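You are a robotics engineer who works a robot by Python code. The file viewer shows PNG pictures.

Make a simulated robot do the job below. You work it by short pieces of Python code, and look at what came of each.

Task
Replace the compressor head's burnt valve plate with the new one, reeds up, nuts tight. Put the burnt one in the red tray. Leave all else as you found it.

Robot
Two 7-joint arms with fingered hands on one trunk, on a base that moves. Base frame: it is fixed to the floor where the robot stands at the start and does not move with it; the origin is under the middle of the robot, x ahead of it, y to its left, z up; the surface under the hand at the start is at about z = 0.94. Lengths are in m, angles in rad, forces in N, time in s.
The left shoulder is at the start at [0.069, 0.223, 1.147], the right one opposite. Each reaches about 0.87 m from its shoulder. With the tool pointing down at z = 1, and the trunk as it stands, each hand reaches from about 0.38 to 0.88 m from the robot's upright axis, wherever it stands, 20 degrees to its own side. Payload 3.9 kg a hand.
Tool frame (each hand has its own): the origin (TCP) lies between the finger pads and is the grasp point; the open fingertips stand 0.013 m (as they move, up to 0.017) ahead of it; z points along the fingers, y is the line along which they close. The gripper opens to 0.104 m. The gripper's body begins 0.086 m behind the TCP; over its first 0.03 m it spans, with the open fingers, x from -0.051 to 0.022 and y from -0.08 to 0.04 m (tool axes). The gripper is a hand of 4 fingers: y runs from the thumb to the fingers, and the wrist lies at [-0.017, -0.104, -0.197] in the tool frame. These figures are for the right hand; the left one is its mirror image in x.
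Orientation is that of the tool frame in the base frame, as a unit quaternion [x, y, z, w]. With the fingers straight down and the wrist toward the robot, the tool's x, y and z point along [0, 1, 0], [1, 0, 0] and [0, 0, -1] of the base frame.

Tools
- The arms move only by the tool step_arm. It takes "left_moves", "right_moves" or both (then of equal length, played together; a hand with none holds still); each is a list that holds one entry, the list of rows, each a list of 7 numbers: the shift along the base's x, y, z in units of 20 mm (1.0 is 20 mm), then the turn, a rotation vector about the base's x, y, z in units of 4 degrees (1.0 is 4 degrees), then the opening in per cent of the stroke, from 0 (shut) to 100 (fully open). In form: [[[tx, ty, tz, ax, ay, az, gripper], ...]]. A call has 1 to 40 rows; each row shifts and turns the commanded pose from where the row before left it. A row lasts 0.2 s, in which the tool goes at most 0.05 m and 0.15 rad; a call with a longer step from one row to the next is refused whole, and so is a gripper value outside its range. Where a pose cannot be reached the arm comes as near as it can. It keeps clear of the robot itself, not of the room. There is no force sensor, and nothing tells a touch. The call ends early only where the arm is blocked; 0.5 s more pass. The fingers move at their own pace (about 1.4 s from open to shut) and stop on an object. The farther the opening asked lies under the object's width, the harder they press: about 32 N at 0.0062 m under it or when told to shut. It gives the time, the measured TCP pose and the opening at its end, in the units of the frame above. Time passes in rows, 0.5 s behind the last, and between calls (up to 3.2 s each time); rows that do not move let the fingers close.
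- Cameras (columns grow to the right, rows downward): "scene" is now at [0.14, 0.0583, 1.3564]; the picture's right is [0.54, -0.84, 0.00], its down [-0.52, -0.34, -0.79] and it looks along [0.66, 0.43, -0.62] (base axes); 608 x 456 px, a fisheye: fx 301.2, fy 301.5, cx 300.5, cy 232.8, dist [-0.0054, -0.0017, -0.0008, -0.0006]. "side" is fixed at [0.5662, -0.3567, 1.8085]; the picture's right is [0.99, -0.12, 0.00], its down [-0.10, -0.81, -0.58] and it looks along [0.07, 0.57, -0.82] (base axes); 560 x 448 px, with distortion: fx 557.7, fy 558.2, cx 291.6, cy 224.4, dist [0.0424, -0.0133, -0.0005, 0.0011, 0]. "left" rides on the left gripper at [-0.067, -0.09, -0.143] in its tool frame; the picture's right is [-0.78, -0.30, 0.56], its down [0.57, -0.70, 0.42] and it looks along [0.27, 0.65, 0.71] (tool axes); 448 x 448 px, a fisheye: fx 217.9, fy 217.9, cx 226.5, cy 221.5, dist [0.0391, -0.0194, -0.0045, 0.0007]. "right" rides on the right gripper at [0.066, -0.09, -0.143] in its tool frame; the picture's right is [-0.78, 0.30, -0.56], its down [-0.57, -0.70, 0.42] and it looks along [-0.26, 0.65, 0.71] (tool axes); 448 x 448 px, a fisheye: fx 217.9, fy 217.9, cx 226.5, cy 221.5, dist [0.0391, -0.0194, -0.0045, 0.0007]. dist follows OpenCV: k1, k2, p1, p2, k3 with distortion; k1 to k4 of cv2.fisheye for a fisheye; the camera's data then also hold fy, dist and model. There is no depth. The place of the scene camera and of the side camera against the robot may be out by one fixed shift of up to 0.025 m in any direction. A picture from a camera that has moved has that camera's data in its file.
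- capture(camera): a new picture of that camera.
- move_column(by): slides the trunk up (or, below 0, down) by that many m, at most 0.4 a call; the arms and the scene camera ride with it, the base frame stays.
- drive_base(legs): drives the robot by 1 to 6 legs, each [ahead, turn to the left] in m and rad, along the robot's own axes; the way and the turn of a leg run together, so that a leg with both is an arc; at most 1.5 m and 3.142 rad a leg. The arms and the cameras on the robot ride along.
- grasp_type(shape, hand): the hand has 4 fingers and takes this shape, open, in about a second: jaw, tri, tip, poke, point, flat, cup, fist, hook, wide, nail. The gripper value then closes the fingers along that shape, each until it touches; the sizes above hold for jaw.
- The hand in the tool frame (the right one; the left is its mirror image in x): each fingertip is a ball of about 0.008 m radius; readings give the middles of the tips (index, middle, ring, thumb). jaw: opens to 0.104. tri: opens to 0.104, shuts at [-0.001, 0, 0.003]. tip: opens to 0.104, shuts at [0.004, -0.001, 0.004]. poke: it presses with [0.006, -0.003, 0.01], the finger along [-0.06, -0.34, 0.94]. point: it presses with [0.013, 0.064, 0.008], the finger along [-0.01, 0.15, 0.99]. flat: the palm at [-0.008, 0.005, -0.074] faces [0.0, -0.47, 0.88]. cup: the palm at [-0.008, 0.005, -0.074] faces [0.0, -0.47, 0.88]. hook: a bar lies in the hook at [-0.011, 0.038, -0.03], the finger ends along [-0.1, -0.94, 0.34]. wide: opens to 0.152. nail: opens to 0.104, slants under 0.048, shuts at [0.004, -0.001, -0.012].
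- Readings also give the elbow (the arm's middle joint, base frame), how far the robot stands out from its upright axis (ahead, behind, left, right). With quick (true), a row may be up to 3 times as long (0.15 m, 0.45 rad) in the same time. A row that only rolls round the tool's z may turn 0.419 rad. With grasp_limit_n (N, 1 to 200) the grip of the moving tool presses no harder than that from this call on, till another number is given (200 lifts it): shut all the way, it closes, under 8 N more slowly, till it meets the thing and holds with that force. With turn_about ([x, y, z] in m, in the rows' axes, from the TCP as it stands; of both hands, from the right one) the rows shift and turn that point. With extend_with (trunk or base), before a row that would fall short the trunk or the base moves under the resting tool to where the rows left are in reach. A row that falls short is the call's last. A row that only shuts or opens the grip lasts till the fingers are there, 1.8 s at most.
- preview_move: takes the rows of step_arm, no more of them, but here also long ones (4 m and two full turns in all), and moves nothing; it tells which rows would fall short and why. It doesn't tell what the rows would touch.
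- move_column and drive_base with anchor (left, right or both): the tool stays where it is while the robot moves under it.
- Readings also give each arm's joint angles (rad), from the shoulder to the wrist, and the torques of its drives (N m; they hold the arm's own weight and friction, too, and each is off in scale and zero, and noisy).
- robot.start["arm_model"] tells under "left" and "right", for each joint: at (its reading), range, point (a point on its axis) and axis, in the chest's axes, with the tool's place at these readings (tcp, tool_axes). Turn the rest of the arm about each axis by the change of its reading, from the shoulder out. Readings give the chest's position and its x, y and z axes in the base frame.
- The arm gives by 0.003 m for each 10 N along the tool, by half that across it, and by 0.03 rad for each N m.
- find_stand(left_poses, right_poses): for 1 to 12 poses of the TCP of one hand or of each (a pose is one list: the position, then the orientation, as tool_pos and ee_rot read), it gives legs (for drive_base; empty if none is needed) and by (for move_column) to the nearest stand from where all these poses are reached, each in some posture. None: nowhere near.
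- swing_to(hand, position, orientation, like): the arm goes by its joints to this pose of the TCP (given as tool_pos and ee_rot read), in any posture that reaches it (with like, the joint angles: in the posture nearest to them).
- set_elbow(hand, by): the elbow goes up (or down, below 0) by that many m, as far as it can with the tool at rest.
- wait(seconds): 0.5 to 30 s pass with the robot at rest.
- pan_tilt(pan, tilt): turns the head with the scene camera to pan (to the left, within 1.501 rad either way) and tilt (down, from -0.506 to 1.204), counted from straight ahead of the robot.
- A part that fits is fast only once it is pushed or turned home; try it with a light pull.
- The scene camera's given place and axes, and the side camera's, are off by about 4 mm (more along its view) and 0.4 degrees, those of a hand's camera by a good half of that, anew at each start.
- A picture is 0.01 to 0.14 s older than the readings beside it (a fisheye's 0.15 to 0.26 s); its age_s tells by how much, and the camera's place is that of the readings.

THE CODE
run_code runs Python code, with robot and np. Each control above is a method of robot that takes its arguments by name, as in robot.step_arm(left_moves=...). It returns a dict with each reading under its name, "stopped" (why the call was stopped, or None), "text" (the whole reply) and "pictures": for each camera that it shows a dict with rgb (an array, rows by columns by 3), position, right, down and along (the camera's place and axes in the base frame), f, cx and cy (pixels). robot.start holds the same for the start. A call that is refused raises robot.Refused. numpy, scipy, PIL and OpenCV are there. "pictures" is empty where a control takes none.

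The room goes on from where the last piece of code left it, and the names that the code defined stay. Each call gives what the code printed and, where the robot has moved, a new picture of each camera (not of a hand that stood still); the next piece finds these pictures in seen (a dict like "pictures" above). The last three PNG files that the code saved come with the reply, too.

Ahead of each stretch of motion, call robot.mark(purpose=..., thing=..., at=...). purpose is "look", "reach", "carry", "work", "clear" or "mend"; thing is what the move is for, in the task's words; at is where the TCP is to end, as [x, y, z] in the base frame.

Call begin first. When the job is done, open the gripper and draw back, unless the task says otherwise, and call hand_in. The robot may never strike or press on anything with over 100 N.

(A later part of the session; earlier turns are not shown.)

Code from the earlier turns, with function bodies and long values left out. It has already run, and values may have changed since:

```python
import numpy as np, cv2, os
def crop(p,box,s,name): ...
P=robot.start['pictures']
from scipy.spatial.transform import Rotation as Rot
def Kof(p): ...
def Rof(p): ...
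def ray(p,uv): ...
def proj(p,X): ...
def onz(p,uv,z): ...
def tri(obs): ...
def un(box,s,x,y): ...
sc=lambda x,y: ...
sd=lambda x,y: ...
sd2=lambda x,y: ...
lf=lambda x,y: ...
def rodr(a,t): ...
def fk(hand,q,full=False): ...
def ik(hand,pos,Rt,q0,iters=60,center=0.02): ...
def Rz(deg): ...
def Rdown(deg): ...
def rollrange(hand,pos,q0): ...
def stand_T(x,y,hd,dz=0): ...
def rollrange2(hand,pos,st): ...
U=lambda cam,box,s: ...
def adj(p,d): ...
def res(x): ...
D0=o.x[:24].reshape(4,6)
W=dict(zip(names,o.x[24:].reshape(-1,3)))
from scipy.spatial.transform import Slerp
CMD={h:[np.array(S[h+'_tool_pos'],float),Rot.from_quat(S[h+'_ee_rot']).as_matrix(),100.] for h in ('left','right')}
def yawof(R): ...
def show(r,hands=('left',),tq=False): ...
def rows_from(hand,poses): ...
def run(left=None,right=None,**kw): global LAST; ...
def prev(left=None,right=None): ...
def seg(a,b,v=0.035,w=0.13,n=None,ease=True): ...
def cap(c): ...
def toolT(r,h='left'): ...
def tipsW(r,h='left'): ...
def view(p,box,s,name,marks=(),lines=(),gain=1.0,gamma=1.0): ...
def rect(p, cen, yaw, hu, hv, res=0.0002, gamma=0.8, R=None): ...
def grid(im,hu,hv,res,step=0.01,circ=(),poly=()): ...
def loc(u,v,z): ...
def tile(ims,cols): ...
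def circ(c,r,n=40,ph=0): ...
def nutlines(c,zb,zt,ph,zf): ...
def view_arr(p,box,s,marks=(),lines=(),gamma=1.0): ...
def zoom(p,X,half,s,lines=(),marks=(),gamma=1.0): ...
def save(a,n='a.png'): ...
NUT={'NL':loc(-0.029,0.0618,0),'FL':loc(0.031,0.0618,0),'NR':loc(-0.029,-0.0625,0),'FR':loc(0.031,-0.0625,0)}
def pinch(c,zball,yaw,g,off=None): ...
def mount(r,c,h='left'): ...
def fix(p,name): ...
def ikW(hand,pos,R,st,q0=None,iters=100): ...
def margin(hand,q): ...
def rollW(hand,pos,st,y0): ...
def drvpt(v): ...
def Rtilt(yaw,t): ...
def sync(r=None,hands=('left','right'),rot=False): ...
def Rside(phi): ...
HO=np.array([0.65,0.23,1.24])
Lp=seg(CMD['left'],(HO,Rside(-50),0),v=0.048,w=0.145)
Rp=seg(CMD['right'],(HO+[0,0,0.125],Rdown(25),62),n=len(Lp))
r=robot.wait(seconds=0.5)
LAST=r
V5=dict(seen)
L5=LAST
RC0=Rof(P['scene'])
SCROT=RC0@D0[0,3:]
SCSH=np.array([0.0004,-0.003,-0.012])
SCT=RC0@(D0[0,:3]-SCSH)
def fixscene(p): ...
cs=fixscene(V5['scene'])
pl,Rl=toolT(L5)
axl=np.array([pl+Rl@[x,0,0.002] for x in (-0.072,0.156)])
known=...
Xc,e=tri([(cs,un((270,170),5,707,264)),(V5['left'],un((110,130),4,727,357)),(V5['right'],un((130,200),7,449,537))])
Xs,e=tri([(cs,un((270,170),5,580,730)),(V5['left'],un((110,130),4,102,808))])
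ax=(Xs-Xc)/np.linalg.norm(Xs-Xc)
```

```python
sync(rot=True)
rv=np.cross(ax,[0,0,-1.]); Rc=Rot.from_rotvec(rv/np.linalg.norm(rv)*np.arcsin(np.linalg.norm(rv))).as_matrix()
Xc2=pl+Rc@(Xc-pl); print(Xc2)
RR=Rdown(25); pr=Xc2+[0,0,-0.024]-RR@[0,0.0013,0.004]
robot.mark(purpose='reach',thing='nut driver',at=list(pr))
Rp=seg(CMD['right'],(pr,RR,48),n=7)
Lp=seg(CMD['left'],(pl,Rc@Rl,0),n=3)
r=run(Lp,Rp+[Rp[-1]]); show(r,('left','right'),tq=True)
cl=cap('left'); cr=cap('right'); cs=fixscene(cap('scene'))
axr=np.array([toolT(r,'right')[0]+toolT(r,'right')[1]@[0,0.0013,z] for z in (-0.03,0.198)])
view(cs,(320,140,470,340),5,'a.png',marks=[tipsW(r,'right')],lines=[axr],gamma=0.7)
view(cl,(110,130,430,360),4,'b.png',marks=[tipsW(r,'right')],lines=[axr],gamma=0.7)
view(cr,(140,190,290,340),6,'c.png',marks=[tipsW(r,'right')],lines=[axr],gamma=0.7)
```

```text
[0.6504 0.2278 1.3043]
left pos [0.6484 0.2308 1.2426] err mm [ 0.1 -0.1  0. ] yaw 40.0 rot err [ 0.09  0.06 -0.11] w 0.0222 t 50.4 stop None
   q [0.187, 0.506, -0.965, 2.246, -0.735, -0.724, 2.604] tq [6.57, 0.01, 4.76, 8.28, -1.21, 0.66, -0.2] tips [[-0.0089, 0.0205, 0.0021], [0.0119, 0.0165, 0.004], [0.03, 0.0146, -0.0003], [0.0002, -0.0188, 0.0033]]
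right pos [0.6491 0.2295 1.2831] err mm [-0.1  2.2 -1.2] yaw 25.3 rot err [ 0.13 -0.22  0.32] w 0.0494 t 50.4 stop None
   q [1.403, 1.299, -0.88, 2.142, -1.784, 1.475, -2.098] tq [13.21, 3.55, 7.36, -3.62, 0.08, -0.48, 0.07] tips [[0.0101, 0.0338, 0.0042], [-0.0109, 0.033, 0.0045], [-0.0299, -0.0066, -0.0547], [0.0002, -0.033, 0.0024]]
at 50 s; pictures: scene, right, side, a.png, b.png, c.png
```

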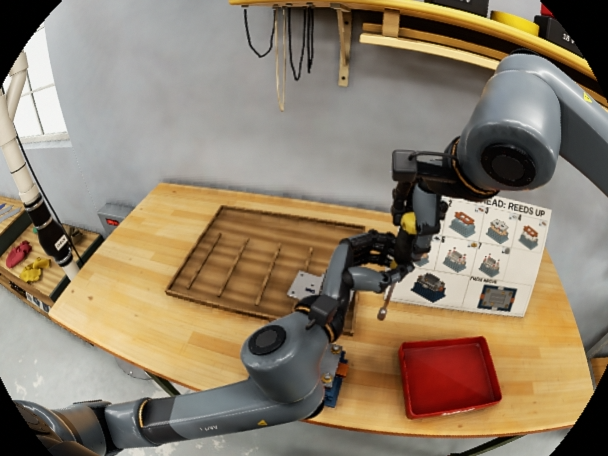

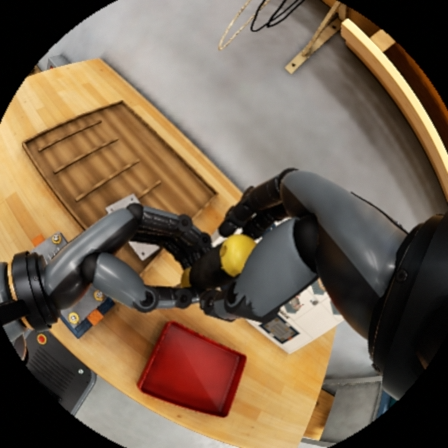

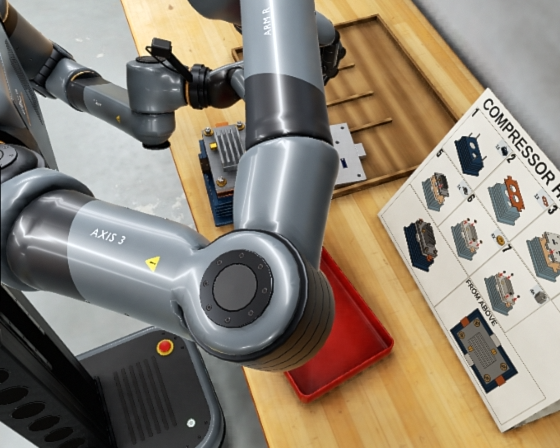

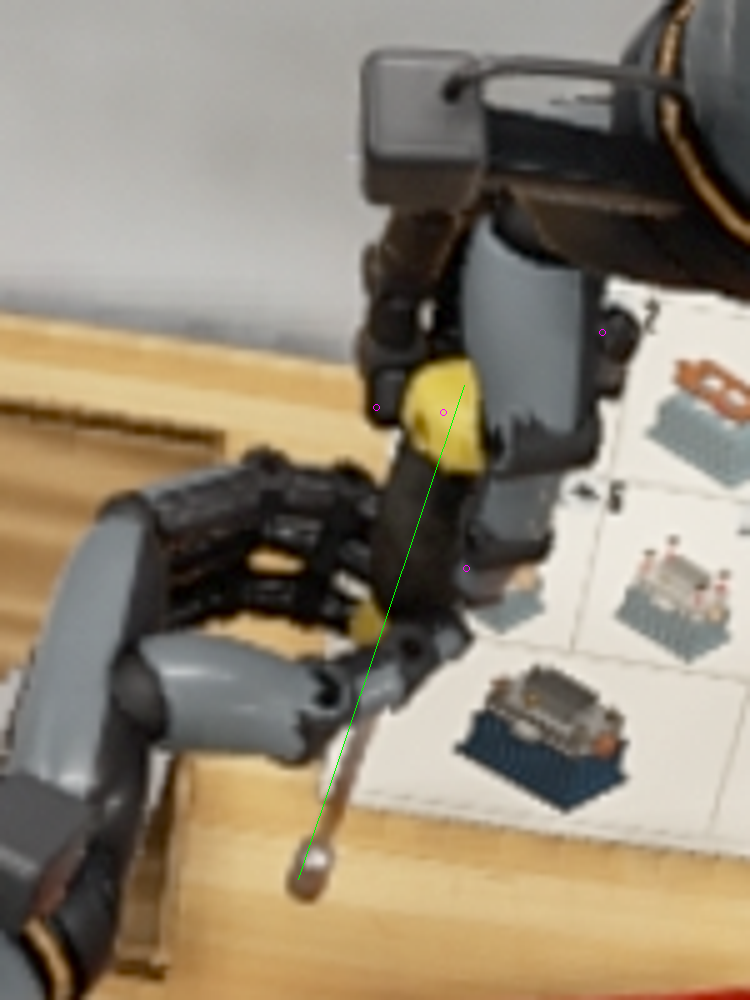

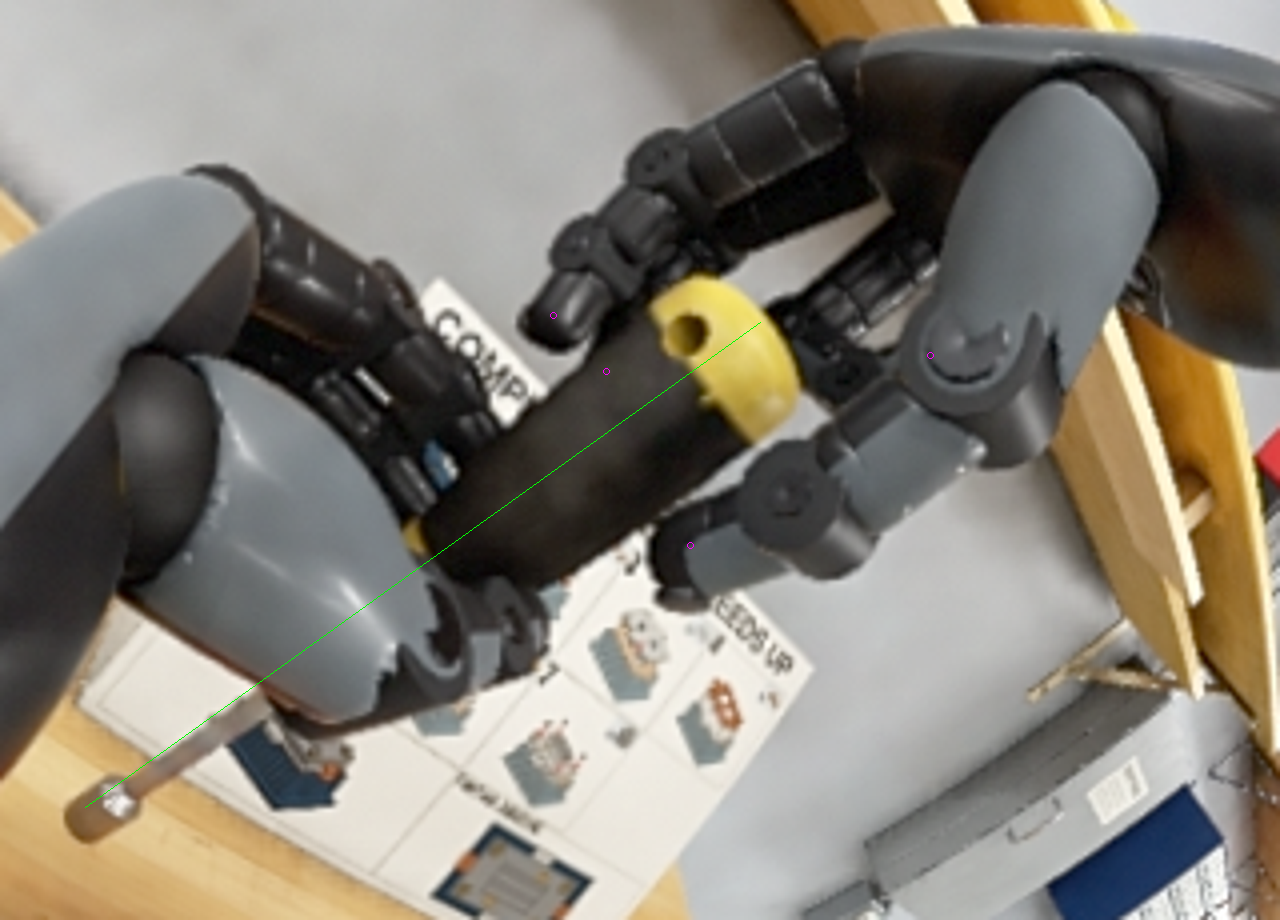

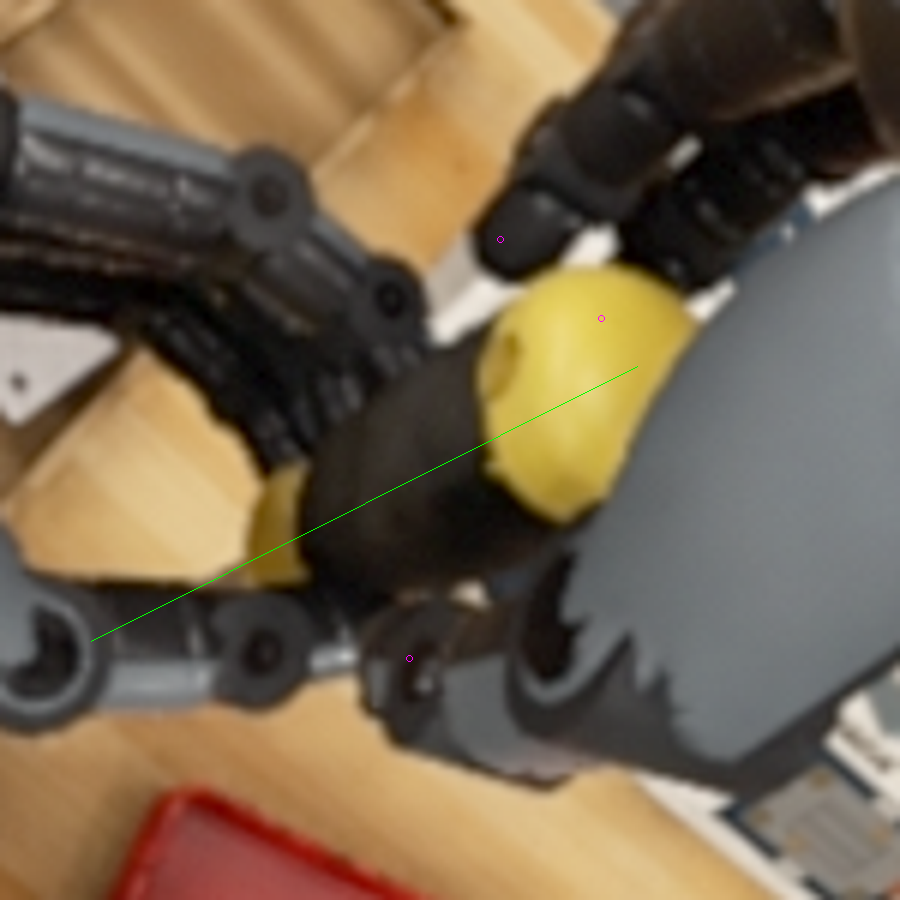

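```python
p,R,g=CMD['right']
r=run(right=[(p,R,0),(p,R,0)],grasp_limit_n=200); show(r,('left','right'),tq=True)
HANDOVER=(toolT(r,'left'),toolT(r,'right'))
if r['right_width']>0.015:
    robot.mark(purpose='clear',thing='nut driver',at=list(CMD['left'][0]-0.06*CMD['left'][1][:,2]))
    p,R,g=CMD['left']
    r=run([(p,R,50)]+seg((p,R,50),(p-0.06*R[:,2],R,55),v=0.03)); r=robot.wait(seconds=0.5); LAST=r; show(r,('left','right'),tq=True)
cl=cap('left'); cr=cap('right'); cs=fixscene(cap('scene'))
axr=np.array([toolT(r,'right')[0]+toolT(r,'right')[1]@[0,0.0013,z] for z in (-0.03,0.198)])
view(cs,(340,190,440,340),7,'a.png',marks=[tipsW(r,'right')],lines=[axr],gamma=0.7)
view(cl,(110,130,430,360),4,'b.png',marks=[tipsW(r,'right')],lines=[axr],gamma=0.7)
view(cr,(130,200,290,340),6,'c.png',marks=[tipsW(r,'right')],lines=[axr],gamma=0.7)
```

```text
left pos [0.6484 0.2308 1.2425] err mm [ 0.1 -0.1 -0.1] yaw 40.0 rot err [-0.01 -0.16 -0.08] w 0.0216 t 52.7 stop None
   q [0.187, 0.506, -0.963, 2.244, -0.737, -0.721, 2.604] tq [6.29, 0.15, 4.83, 7.76, -1.13, 0.35, -0.24] tips [[-0.0088, 0.0203, 0.003], [0.0119, 0.0165, 0.004], [0.03, 0.0146, -0.0003], [0.0002, -0.0188, 0.0033]]
right pos [0.6493 0.2295 1.2832] err mm [ 0.1  2.2 -1.1] yaw 25.4 rot err [ 0.13 -0.22  0.42] w 0.0232 t 52.7 stop None
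   q [1.403, 1.299, -0.88, 2.142, -1.784, 1.473, -2.098] tq [13.76, 2.79, 7.72, -3.34, 0.32, -0.39, 0.07] tips [[0.0094, 0.0208, 0.0034], [-0.0109, 0.0188, 0.0045], [-0.0293, -0.0062, -0.0629], [-0.0001, -0.0217, 0.0012]]
left pos [0.6103 0.2773 1.244 ] err mm [ 0.7  0.6 -0.7] yaw 40.0 rot err [-0.09  0.05 -0.07] w 0.0558 t 55.5 stop None
   q [-0.014, 0.634, -0.85, 2.4, -0.716, -0.611, 2.562] tq [4.67, 1.76, 3.66, 7.87, -1.02, 0.52, -0.33] tips [[-0.0102, 0.0369, 0.0041], [0.0107, 0.036, 0.0038], [0.033, 0.0357, -0.0003], [0.0006, -0.0375, 0.0029]]
right pos [0.6487 0.2286 1.2842] err mm [-0.5  1.3 -0.1] yaw 25.3 rot err [ 0.13 -0.22  0.32] w 0.022 t 55.5 stop None
   q [1.403, 1.299, -0.88, 2.143, -1.785, 1.475, -2.096] tq [13.96, 3.19, 7.8, -3.79, 0.04, -0.53, 0.07] tips [[0.0094, 0.0191, 0.0045], [-0.0109, 0.0188, 0.0045], [-0.0303, -0.0058, -0.0648], [-0.0001, -0.0217, 0.0012]]
at 55 s; pictures: scene, right, left, side, a.png, b.png, c.png
```

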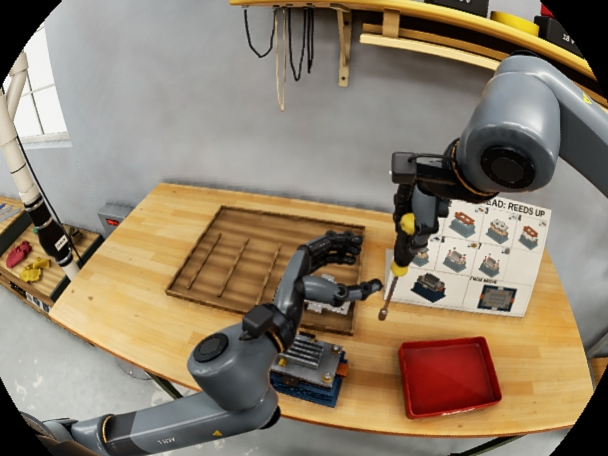

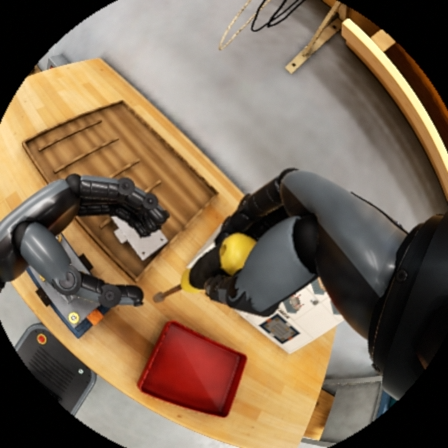

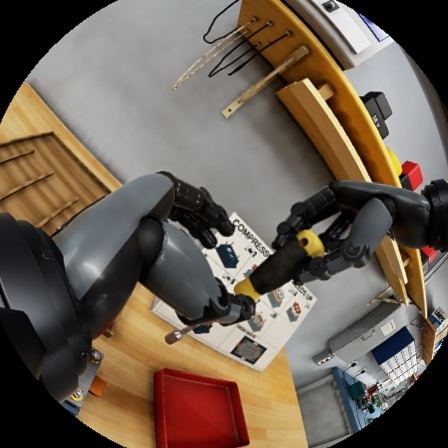

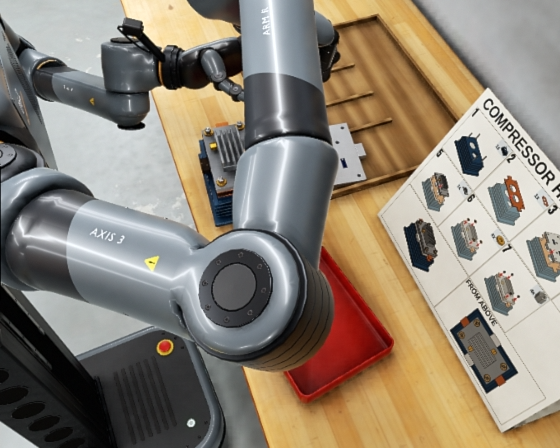

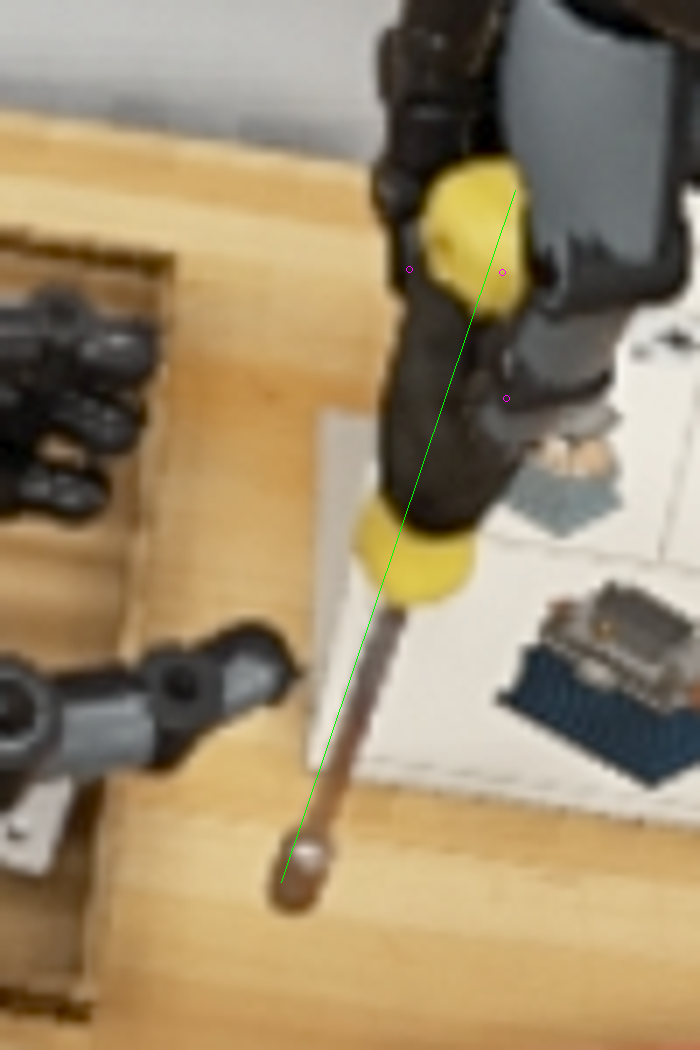

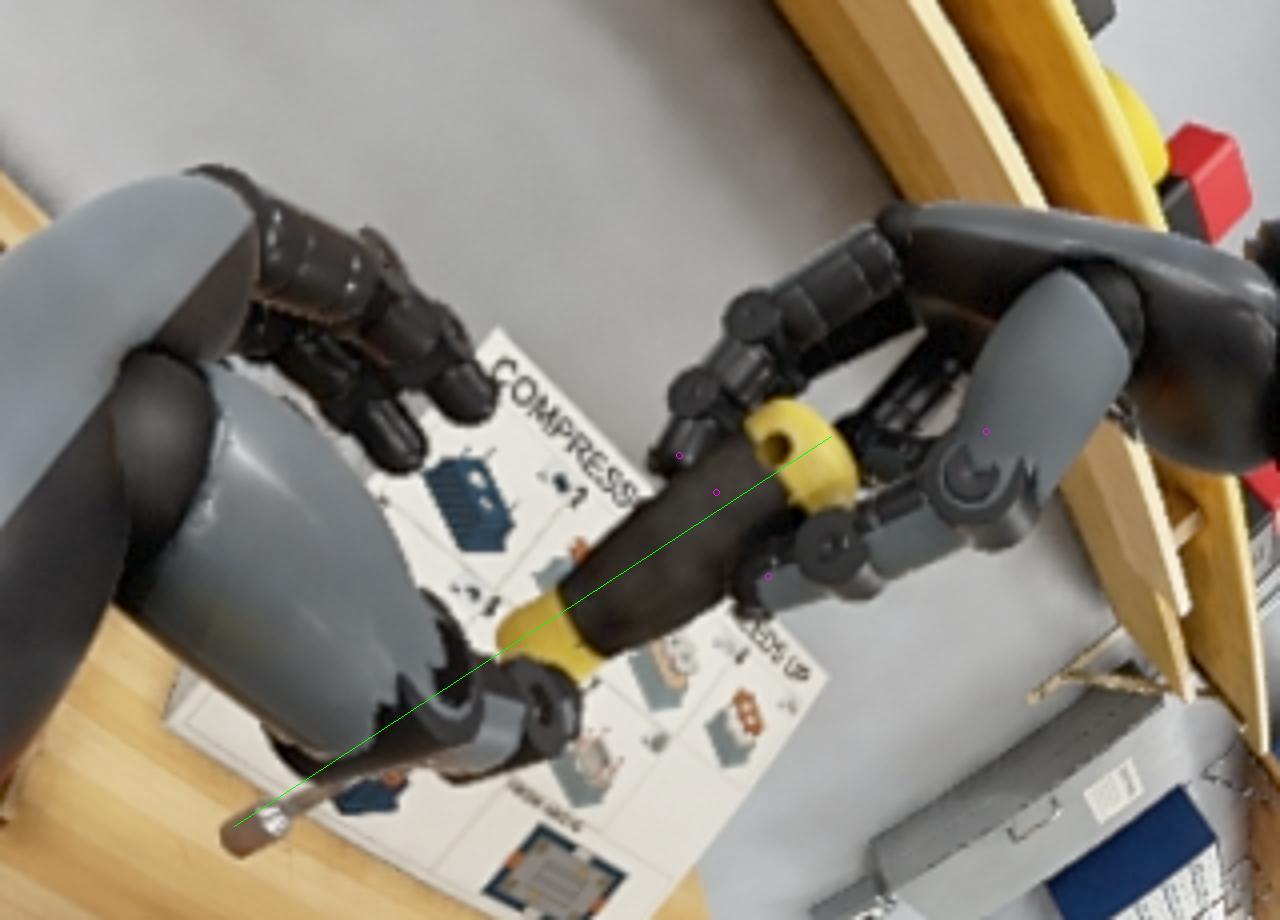

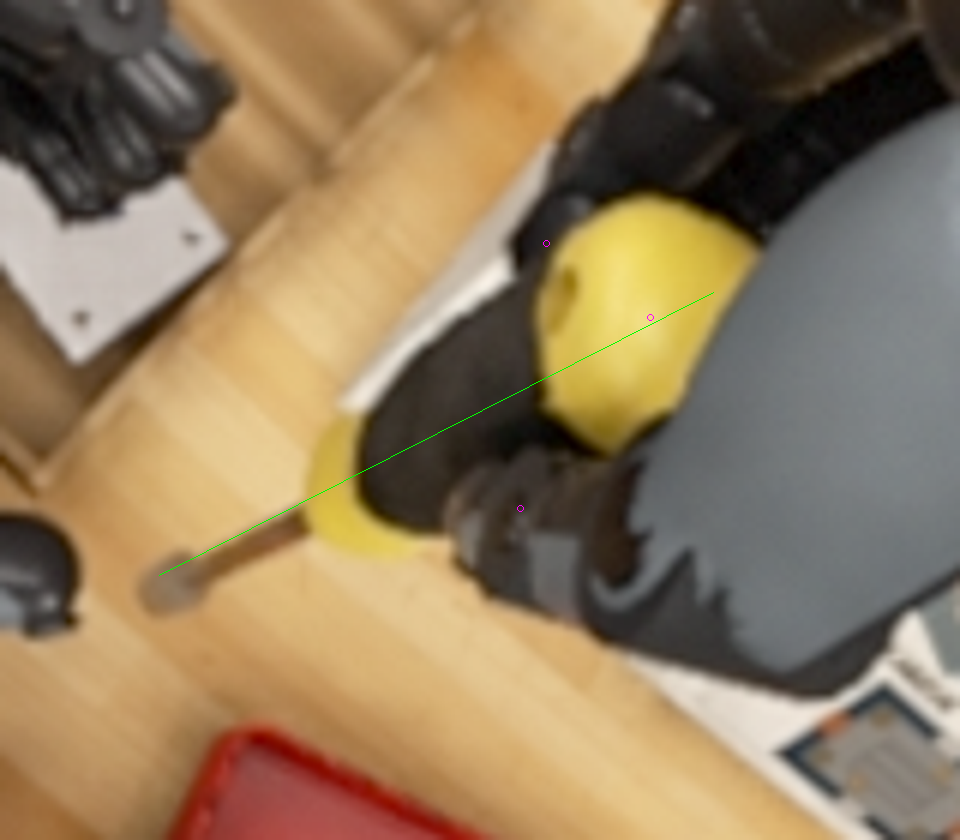

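```python
V6={'scene':cs,'left':cl,'right':cr}; L6=LAST
Xs,e=tri([(cs,un((340,190),7,300,868)),(cl,un((110,130),4,255,828)),(cr,un((130,200),6,172,582))]); print(Xs,e)
pr,Rr=toolT(L6,'right'); print('socket centre in right tool',Rr.T@(Xs-pr))
Xk,e=tri([(cs,un((340,190),7,414,548)),(cl,un((110,130),4,550,640)),(cr,un((130,200),6,385,480))]); print(Rr.T@(Xk-pr),e)
sync()
OBS=(loc(0.0,0.15,0.99),Rdown(9),30)
def spline(keys,n,ease=True):
    from scipy.interpolate import CubicSpline, PchipInterpolator
    Pp=np.array([k[0] for k in keys],float); G=np.array([k[2] for k in keys],float)
    Rs=Rot.from_matrix(np.array([k[1] for k in keys]))
    d=np.array([max(np.linalg.norm(Pp[i+1]-Pp[i]),0.33*(Rs[i+1]*Rs[i].inv()).magnitude(),1e-4) for i in range(len(keys)-1)])
    t=np.r_[0,np.cumsum(d)]/d.sum(); f=PchipInterpolator(t,Pp); sl=Slerp(t,Rs)
    s=np.arange(1,n+1)/n
    if ease: s=0.5*s+0.5*(3*s*s-2*s**3)
    s=np.clip(s,0,1)
    return [(f(x),sl(x).as_matrix(),float(np.interp(x,t,G))) for x in s]
def path(hand,*keys,v=0.045,w=0.14,nmin=2):
    keys=[tuple(CMD[hand])]+list(keys)
    for n in range(nmin,200):
        ps=spline(keys,n); rw=np.array(rows_from(hand,ps))
        if np.linalg.norm(rw[:,:3],axis=1).max()*0.02<=v and np.radians(np.linalg.norm(rw[:,3:6],axis=1).max()*4)<=w: return ps
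Lp=path('left',(loc(0.01,0.145,1.12),Rdown(9),40),OBS); print(len(Lp),prev(Lp))
p0=CMD['right'][0]
rows=[[*((NUT['NL']+[0,0,1.24]-p0)/0.02),0,0,0,0]]+[[0,0,0,0,0,-5,0]]*17
print(robot.preview_move(right_moves=[rows])['text'])
rows=[[*((NUT['NL']+[0,0,1.24]-p0)/0.02),0,0,0,0]]+[[0,0,0,0,0,2.5,0]]*10
print(robot.preview_move(right_moves=[rows])['text'])
```

```text
[0.6494 0.2266 1.0952] [array([-0.2,  0.4]), array([ 0.2, -0.5]), array([0.1, 0.2])]
socket centre in right tool [-0.0022 -0.0011  0.189 ]
[-0.0012 -0.0005  0.0629] [array([ 0.1, -1.3]), array([-0.2,  1.6]), array([-0.6, -0.2])]
18 left hand would fall short: row 3, 4, 5, 6, 7, 8, 9, 10, 11, 12, 13 (row 3: joint 4 at its end (1 is at the shoulder); short by 0.016 m and 0.07 rad; another posture of the arm reaches the last pose; with extend_with the robot looks for a place from which the rows are in reach)
left fingertips at the last pose, as now bent (base frame): [[0.556, 0.486, 0.986], [0.553, 0.507, 0.986], [0.549, 0.529, 0.99], [0.482, 0.486, 0.987]]
right hand would fall short: row 18 (row 18: joint 1, 7 at its end (1 is at the shoulder); short by 0.001 m and 0.209 rad; another posture of the arm reaches the last pose; with extend_with the robot looks for a place from which the rows are in reach)
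right fingertips at the last pose, as now bent (base frame): [[0.511, 0.419, 1.236], [0.525, 0.405, 1.236], [0.522, 0.374, 1.305], [0.489, 0.384, 1.238]]
right hand would fall short: row 9, 10, 11 (row 9: joint 7 at its end (1 is at the shoulder); short by 0.0 m and 0.192 rad; another posture of the arm reaches the last pose; with extend_with the robot looks for a place from which the rows are in reach)
right fingertips at the last pose, as now bent (base frame): [[0.486, 0.41, 1.236], [0.502, 0.421, 1.236], [0.532, 0.412, 1.305], [0.517, 0.381, 1.238]]
at 55 s; pictures: scene, side
```

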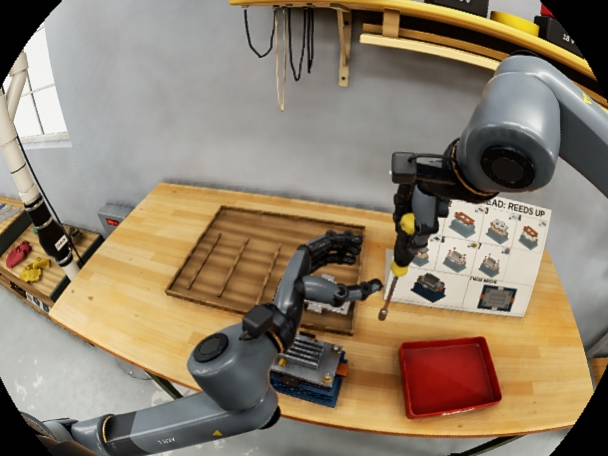

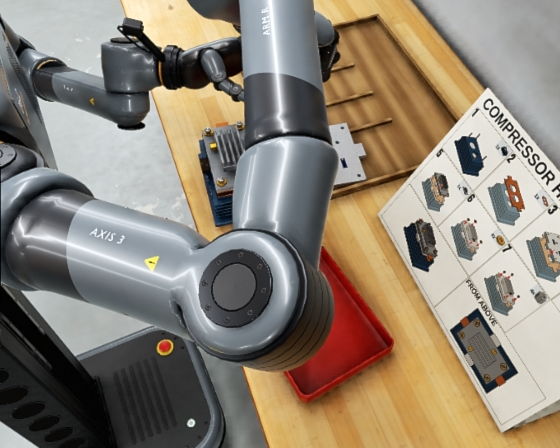

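```python
Rm=Slerp([0,1],Rot.from_matrix([CMD['left'][1],Rdown(9)]))(0.55).as_matrix()
Lp=path('left',(np.array([0.62,0.42,1.16]),Rm,50),(np.array([0.545,0.49,1.06]),Rdown(9),40),OBS); t=prev(Lp); print(len(Lp),t)
if 'every row' in t:
    robot.mark(purpose='clear',thing='nut driver',at=list(OBS[0]))
    r=run(Lp+[Lp[-1]]); show(r,('left','right'),tq=True); print(r['left_elbow'])
```

```text
17 every row is in reach
left fingertips at the last pose, as now bent (base frame): [[0.556, 0.486, 0.986], [0.553, 0.507, 0.986], [0.549, 0.529, 0.99], [0.482, 0.486, 0.987]]
left pos [0.52   0.4903 0.9905] err mm [ 1.  -0.4  0.5] yaw 9.0 rot err [0.   0.   0.01] w 0.0319 t 59.8 stop None
   q [-0.035, 1.229, -0.723, 2.417, 0.192, -1.028, 1.096] tq [5.73, 8.59, 6.91, 5.7, -1.18, 0.47, -0.24] tips [[-0.009, 0.0228, 0.0042], [0.0107, 0.024, 0.0044], [0.0321, 0.0244, 0.0017], [-0.0003, -0.0239, 0.0024]]
right pos [0.649  0.2287 1.284 ] err mm [ 0.3  0.1 -0.2] yaw 25.3 rot err [ 0.13 -0.22  0.32] w 0.022 t 59.8 stop None
   q [1.401, 1.299, -0.881, 2.145, -1.787, 1.473, -2.094] tq [13.95, 3.5, 7.82, -3.53, 0.09, -0.51, 0.05] tips [[0.0094, 0.0191, 0.0045], [-0.0109, 0.0188, 0.0045], [-0.0303, -0.0058, -0.0648], [-0.0001, -0.0217, 0.0012]]
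[0.1154, 0.6594, 1.2403]
at 60 s; pictures: scene, left, side
```

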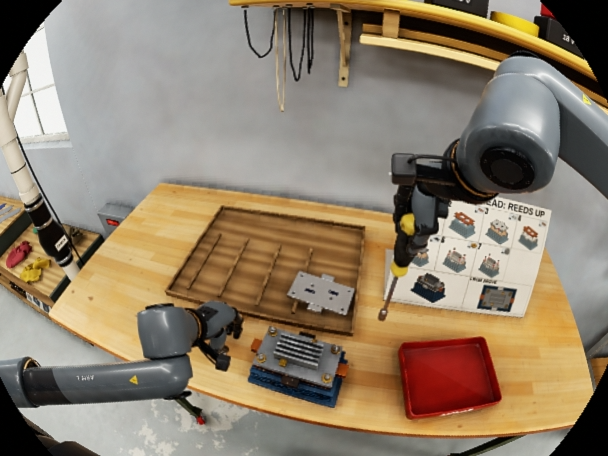

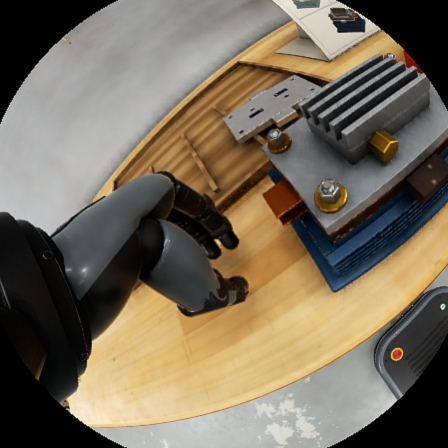

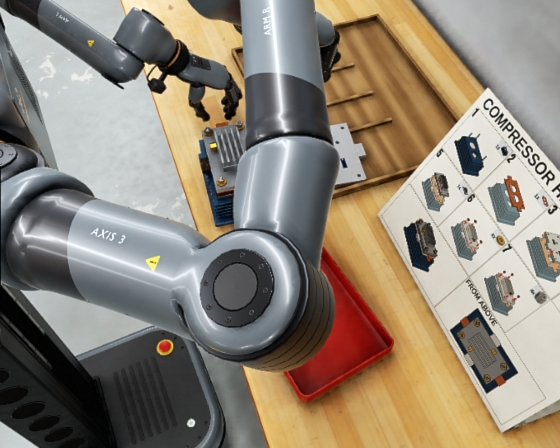

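```python
V7=dict(seen); L7=LAST; c=V7['left']; print(mount(L7,c))
ims=[]
for k in ('NL','FL'):
    n=NUT[k]; ims+= [zoom(c,n+[0,0,1.037],25,11,gamma=0.7),zoom(c,n+[0,0,1.037],25,11,lines=nutlines(n,1.0335,1.0415,9,1.0315),gamma=0.7)]
save(tile(ims,2))
view(c,(240,30,448,300),4,'b.png',gamma=0.6)
```

```text
[-0.0671 -0.0923 -0.1429]
at 60 s; pictures: a.png, b.png
```

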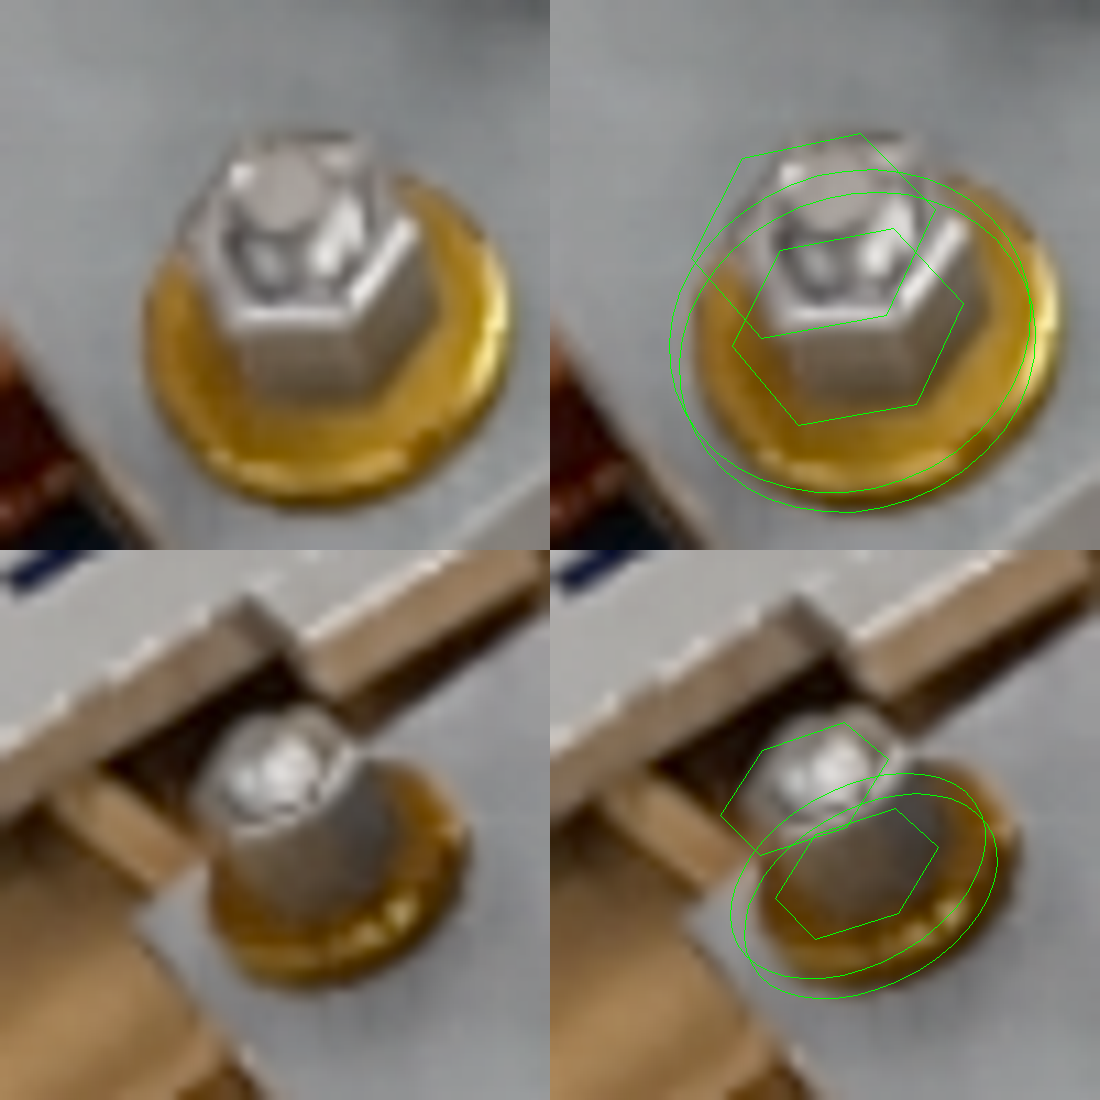

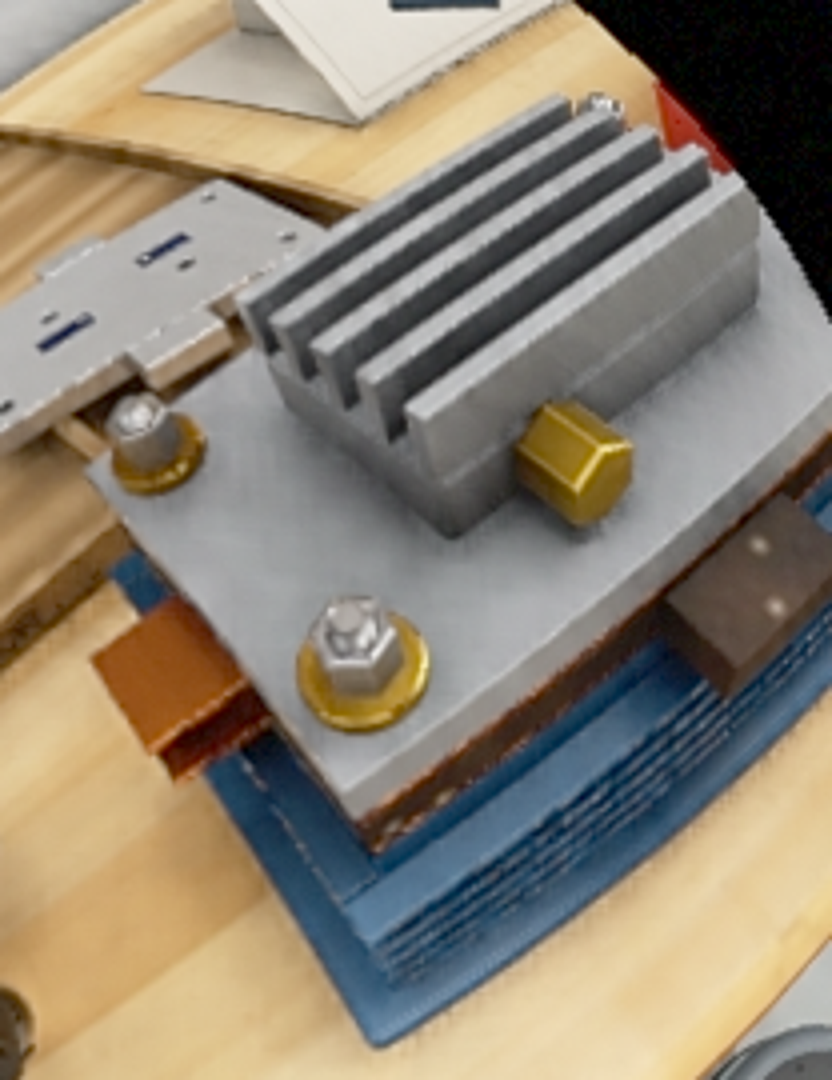

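```python
TIP=np.array([-0.0023,-0.0011,0.200]); ROFF=np.zeros(3)
def drv(c,z,yaw):
    R=Rdown(yaw); return (np.array([c[0],c[1],z])-R@TIP+ROFF,R,0)
def runlong(left=None,right=None,**kw):
    n=max(len(left or []),len(right or []))
    L=(list(left)+[left[-1]]*(n-len(left))) if left else None; R_=(list(right)+[right[-1]]*(n-len(right))) if right else None
    for i in range(0,n,40):
        r=run(L[i:i+40] if L else None,R_[i:i+40] if R_ else None,**kw)
        if r['stopped']: break
    return r
CMD['right'][0],CMD['right'][1]=toolT(LAST,'right')
tip0=CMD['right'][0]+CMD['right'][1]@TIP
N=38; Rp=[]
for i in range(1,N+1):
    s=i/N; e=min(1,s/0.6); e=3*e*e-2*e**3; d=np.clip((s-0.6)/0.4,0,1); d=3*d*d-2*d**3
    Rp.append(drv(tip0+(NUT['NL']-tip0)*e,tip0[2]+(1.053-tip0[2])*d,25.3+(-275-25.3)*s))
t=prev(right=Rp); print(t)
robot.mark(purpose='reach',thing='near left nut',at=list(Rp[-1][0]))
if 'every row' in t:
    r=run(right=Rp+[Rp[-1]]); show(r,('left','right'),tq=True); print(r['right_elbow'])
```

```text
every row is in reach
right fingertips at the last pose, as now bent (base frame): [[0.495, 0.42, 1.249], [0.514, 0.419, 1.249], [0.531, 0.393, 1.318], [0.5, 0.379, 1.251]]
left pos [0.5201 0.4905 0.9907] err mm [ 1.1 -0.2  0.7] yaw 9.0 rot err [0.   0.   0.01] w 0.0319 t 67.9 stop None
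   q [-0.035, 1.232, -0.719, 2.421, 0.199, -1.031, 1.096] tq [4.58, 8.78, 6.42, 5.76, -1.32, 0.43, -0.23] tips [[-0.009, 0.0228, 0.0042], [0.0107, 0.024, 0.0044], [0.0321, 0.0244, 0.0017], [0.0, -0.0239, 0.003]]
right pos [0.5016 0.4007 1.2519] err mm [-0.4  0.4 -1.1] yaw 85.0 rot err [ 0.    0.11 -0.04] w 0.021 t 67.9 stop None
   q [2.648, 0.747, -2.313, 2.131, -0.063, 0.227, 2.505] tq [11.07, 5.86, 4.02, -7.48, 0.63, -0.68, 0.03] tips [[0.0084, 0.0187, 0.0035], [-0.0113, 0.019, 0.0037], [-0.0303, -0.0058, -0.0648], [0.001, -0.0219, 0.003]]
[0.4707, 0.006, 1.6348]
at 68 s; pictures: scene, right, side
```

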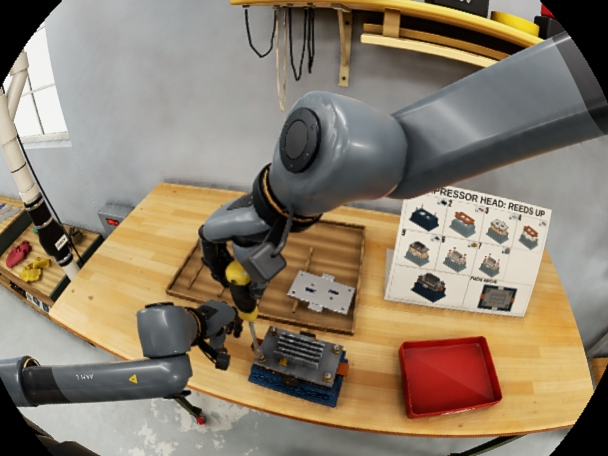

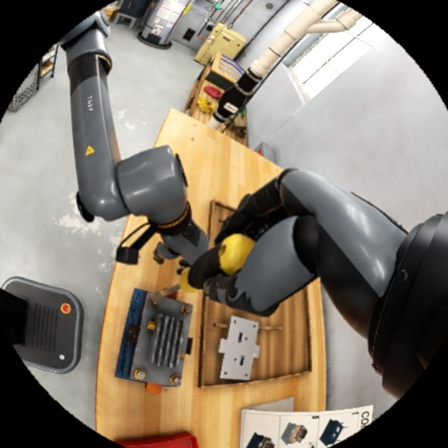

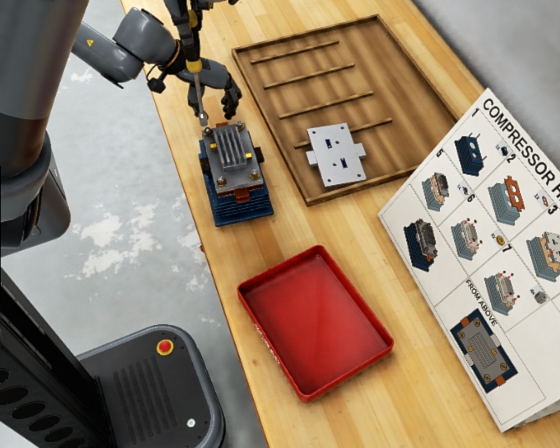

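```python
def shiftcam(p,X,uv):
    # turn the camera a little so that X falls on pixel uv
    d0=np.array(X)-p['position']; d0/=np.linalg.norm(d0); d1=ray(p,uv)
    return adj(p,np.r_[0,0,0,np.cross(d1,d0)])
def allcams():
    return {'left':cap('left'),'right':cap('right'),'scene':fixscene(cap('scene')),'side':fix(cap('side'),'side')}
def tipW(r=None):
    p,R=toolT(LAST if r is None else r,'right'); return p+R@TIP
def socklines(t,rs=0.0068):
    return [circ(t,rs),circ(t+[0,0,0.022],rs),np.array([t,t+[0,0,0.06]])]
def sockview(k,C=None,name='a.png',z=1.048):
    C=allcams() if C is None else C; n=NUT[k]; t=tipW(); L=socklines(t)+[circ(n+[0,0,1.0335],0.009),np.array([n+[0,0,1.0335],n+[0,0,1.045]])]
    X=n+[0,0,z]
    top=[zoom(C['left'],X,48,4,gamma=0.7),zoom(C['right'],X,16,12,gamma=0.7),zoom(C['side'],X,16,12,gamma=0.7),zoom(C['scene'],X,16,12,gamma=0.7)]
    bot=[zoom(C['left'],X,48,4,L,gamma=0.7),zoom(C['right'],X,16,12,L,gamma=0.7),zoom(C['side'],X,16,12,L,gamma=0.7),zoom(C['scene'],X,16,12,L,gamma=0.7)]
    save(tile(top+bot,4),name); return C
C=sockview('NL'); print(tipW()-NUT['NL'])
save(zoom(C['left'],NUT['NL']+[0,0,1.05],50,10,gamma=0.7),'b.png')
```

```text
[-0.0008  0.0004  1.0519]
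at 68 s; pictures: a.png, b.png
```

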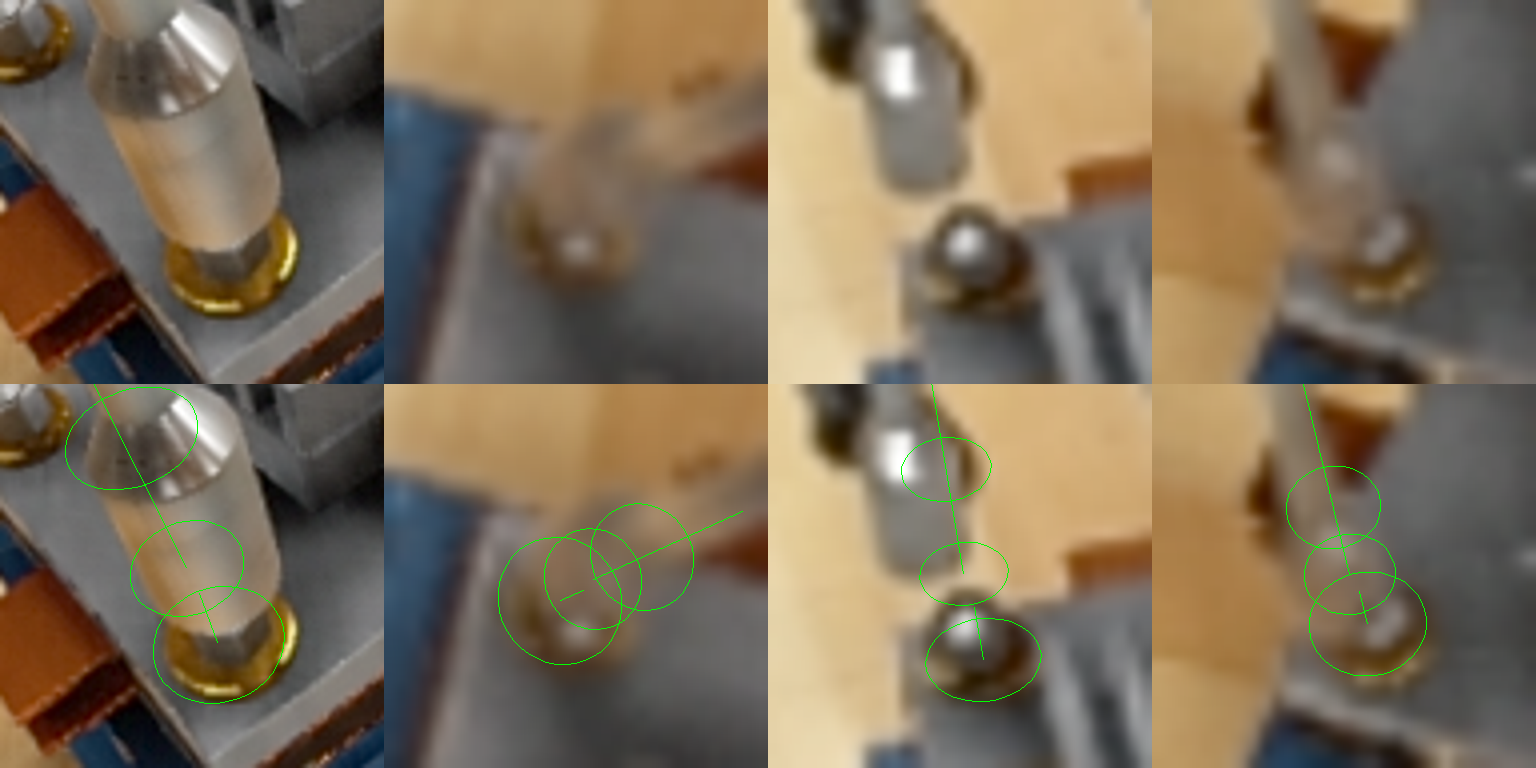

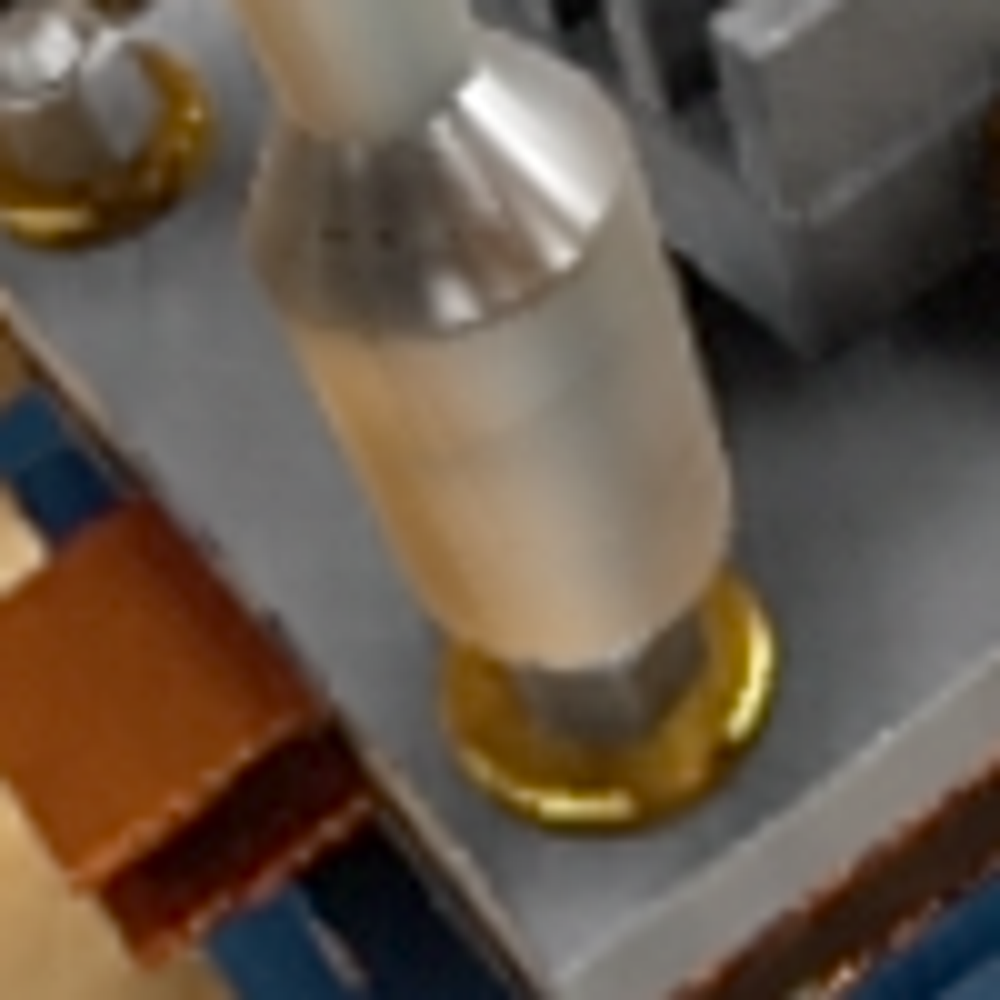

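```python
def zpx(p,X,half,s,x,y):
    u=proj(p,X); return un((int(u[0])-half,int(u[1])-half),s,x,y)
n=NUT['NL']; Wc=n+[0,0,1.0330]
obs=[]
for cam,X,half,s,wa,so in (('left',n+[0,0,1.05],50,10,(610,692),(578,545)),('side',n+[0,0,1.048],16,12,(210,272),(152,163)),('scene',n+[0,0,1.048],16,12,(228,255),(178,228)),('right',n+[0,0,1.048],16,12,(188,230),(191,185))):
    p=C[cam]; q=shiftcam(p,Wc,zpx(p,X,half,s,*wa)); obs.append((q,zpx(p,X,half,s,*so))); C[cam+'_c']=q
for sel in ([0,1],[0,1,2],[0,1,2,3]):
    X,e=tri([obs[i] for i in sel]); print(X-n,e)
pr,Rr=toolT(LAST,'right'); print(Rr.T@(X-pr))
save(np.hstack([zoom(V6['right'],toolT(L6,'right')[0]+toolT(L6,'right')[1]@[0,0,0.1],50,6,gamma=0.7),zoom(C['right'],pr+Rr@[0,0,0.1],50,6,gamma=0.7)]),'b.png')
save(zoom(C['left_c'],n+[0,0,1.05],50,10,socklines(X,0.0072)+[circ(n+[0,0,1.0335],0.009)],gamma=0.7),'a.png')
```

```text
[-0.0067  0.0006  1.0559] [array([-1.6, -0.9]), array([-0.3,  0.3])]
[-0.0071  0.0009  1.0558] [array([-1.5,  0.2]), array([-0.5,  0.3]), array([ 0.3, -0.3])]
[-0.007   0.0008  1.0558] [array([-1.4, -0.1]), array([-0.4,  0.3]), array([ 0.4, -0.4]), array([-0.1, -0.3])]
[ 0.0039 -0.0013  0.1961]
at 68 s; pictures: b.png, a.png
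```

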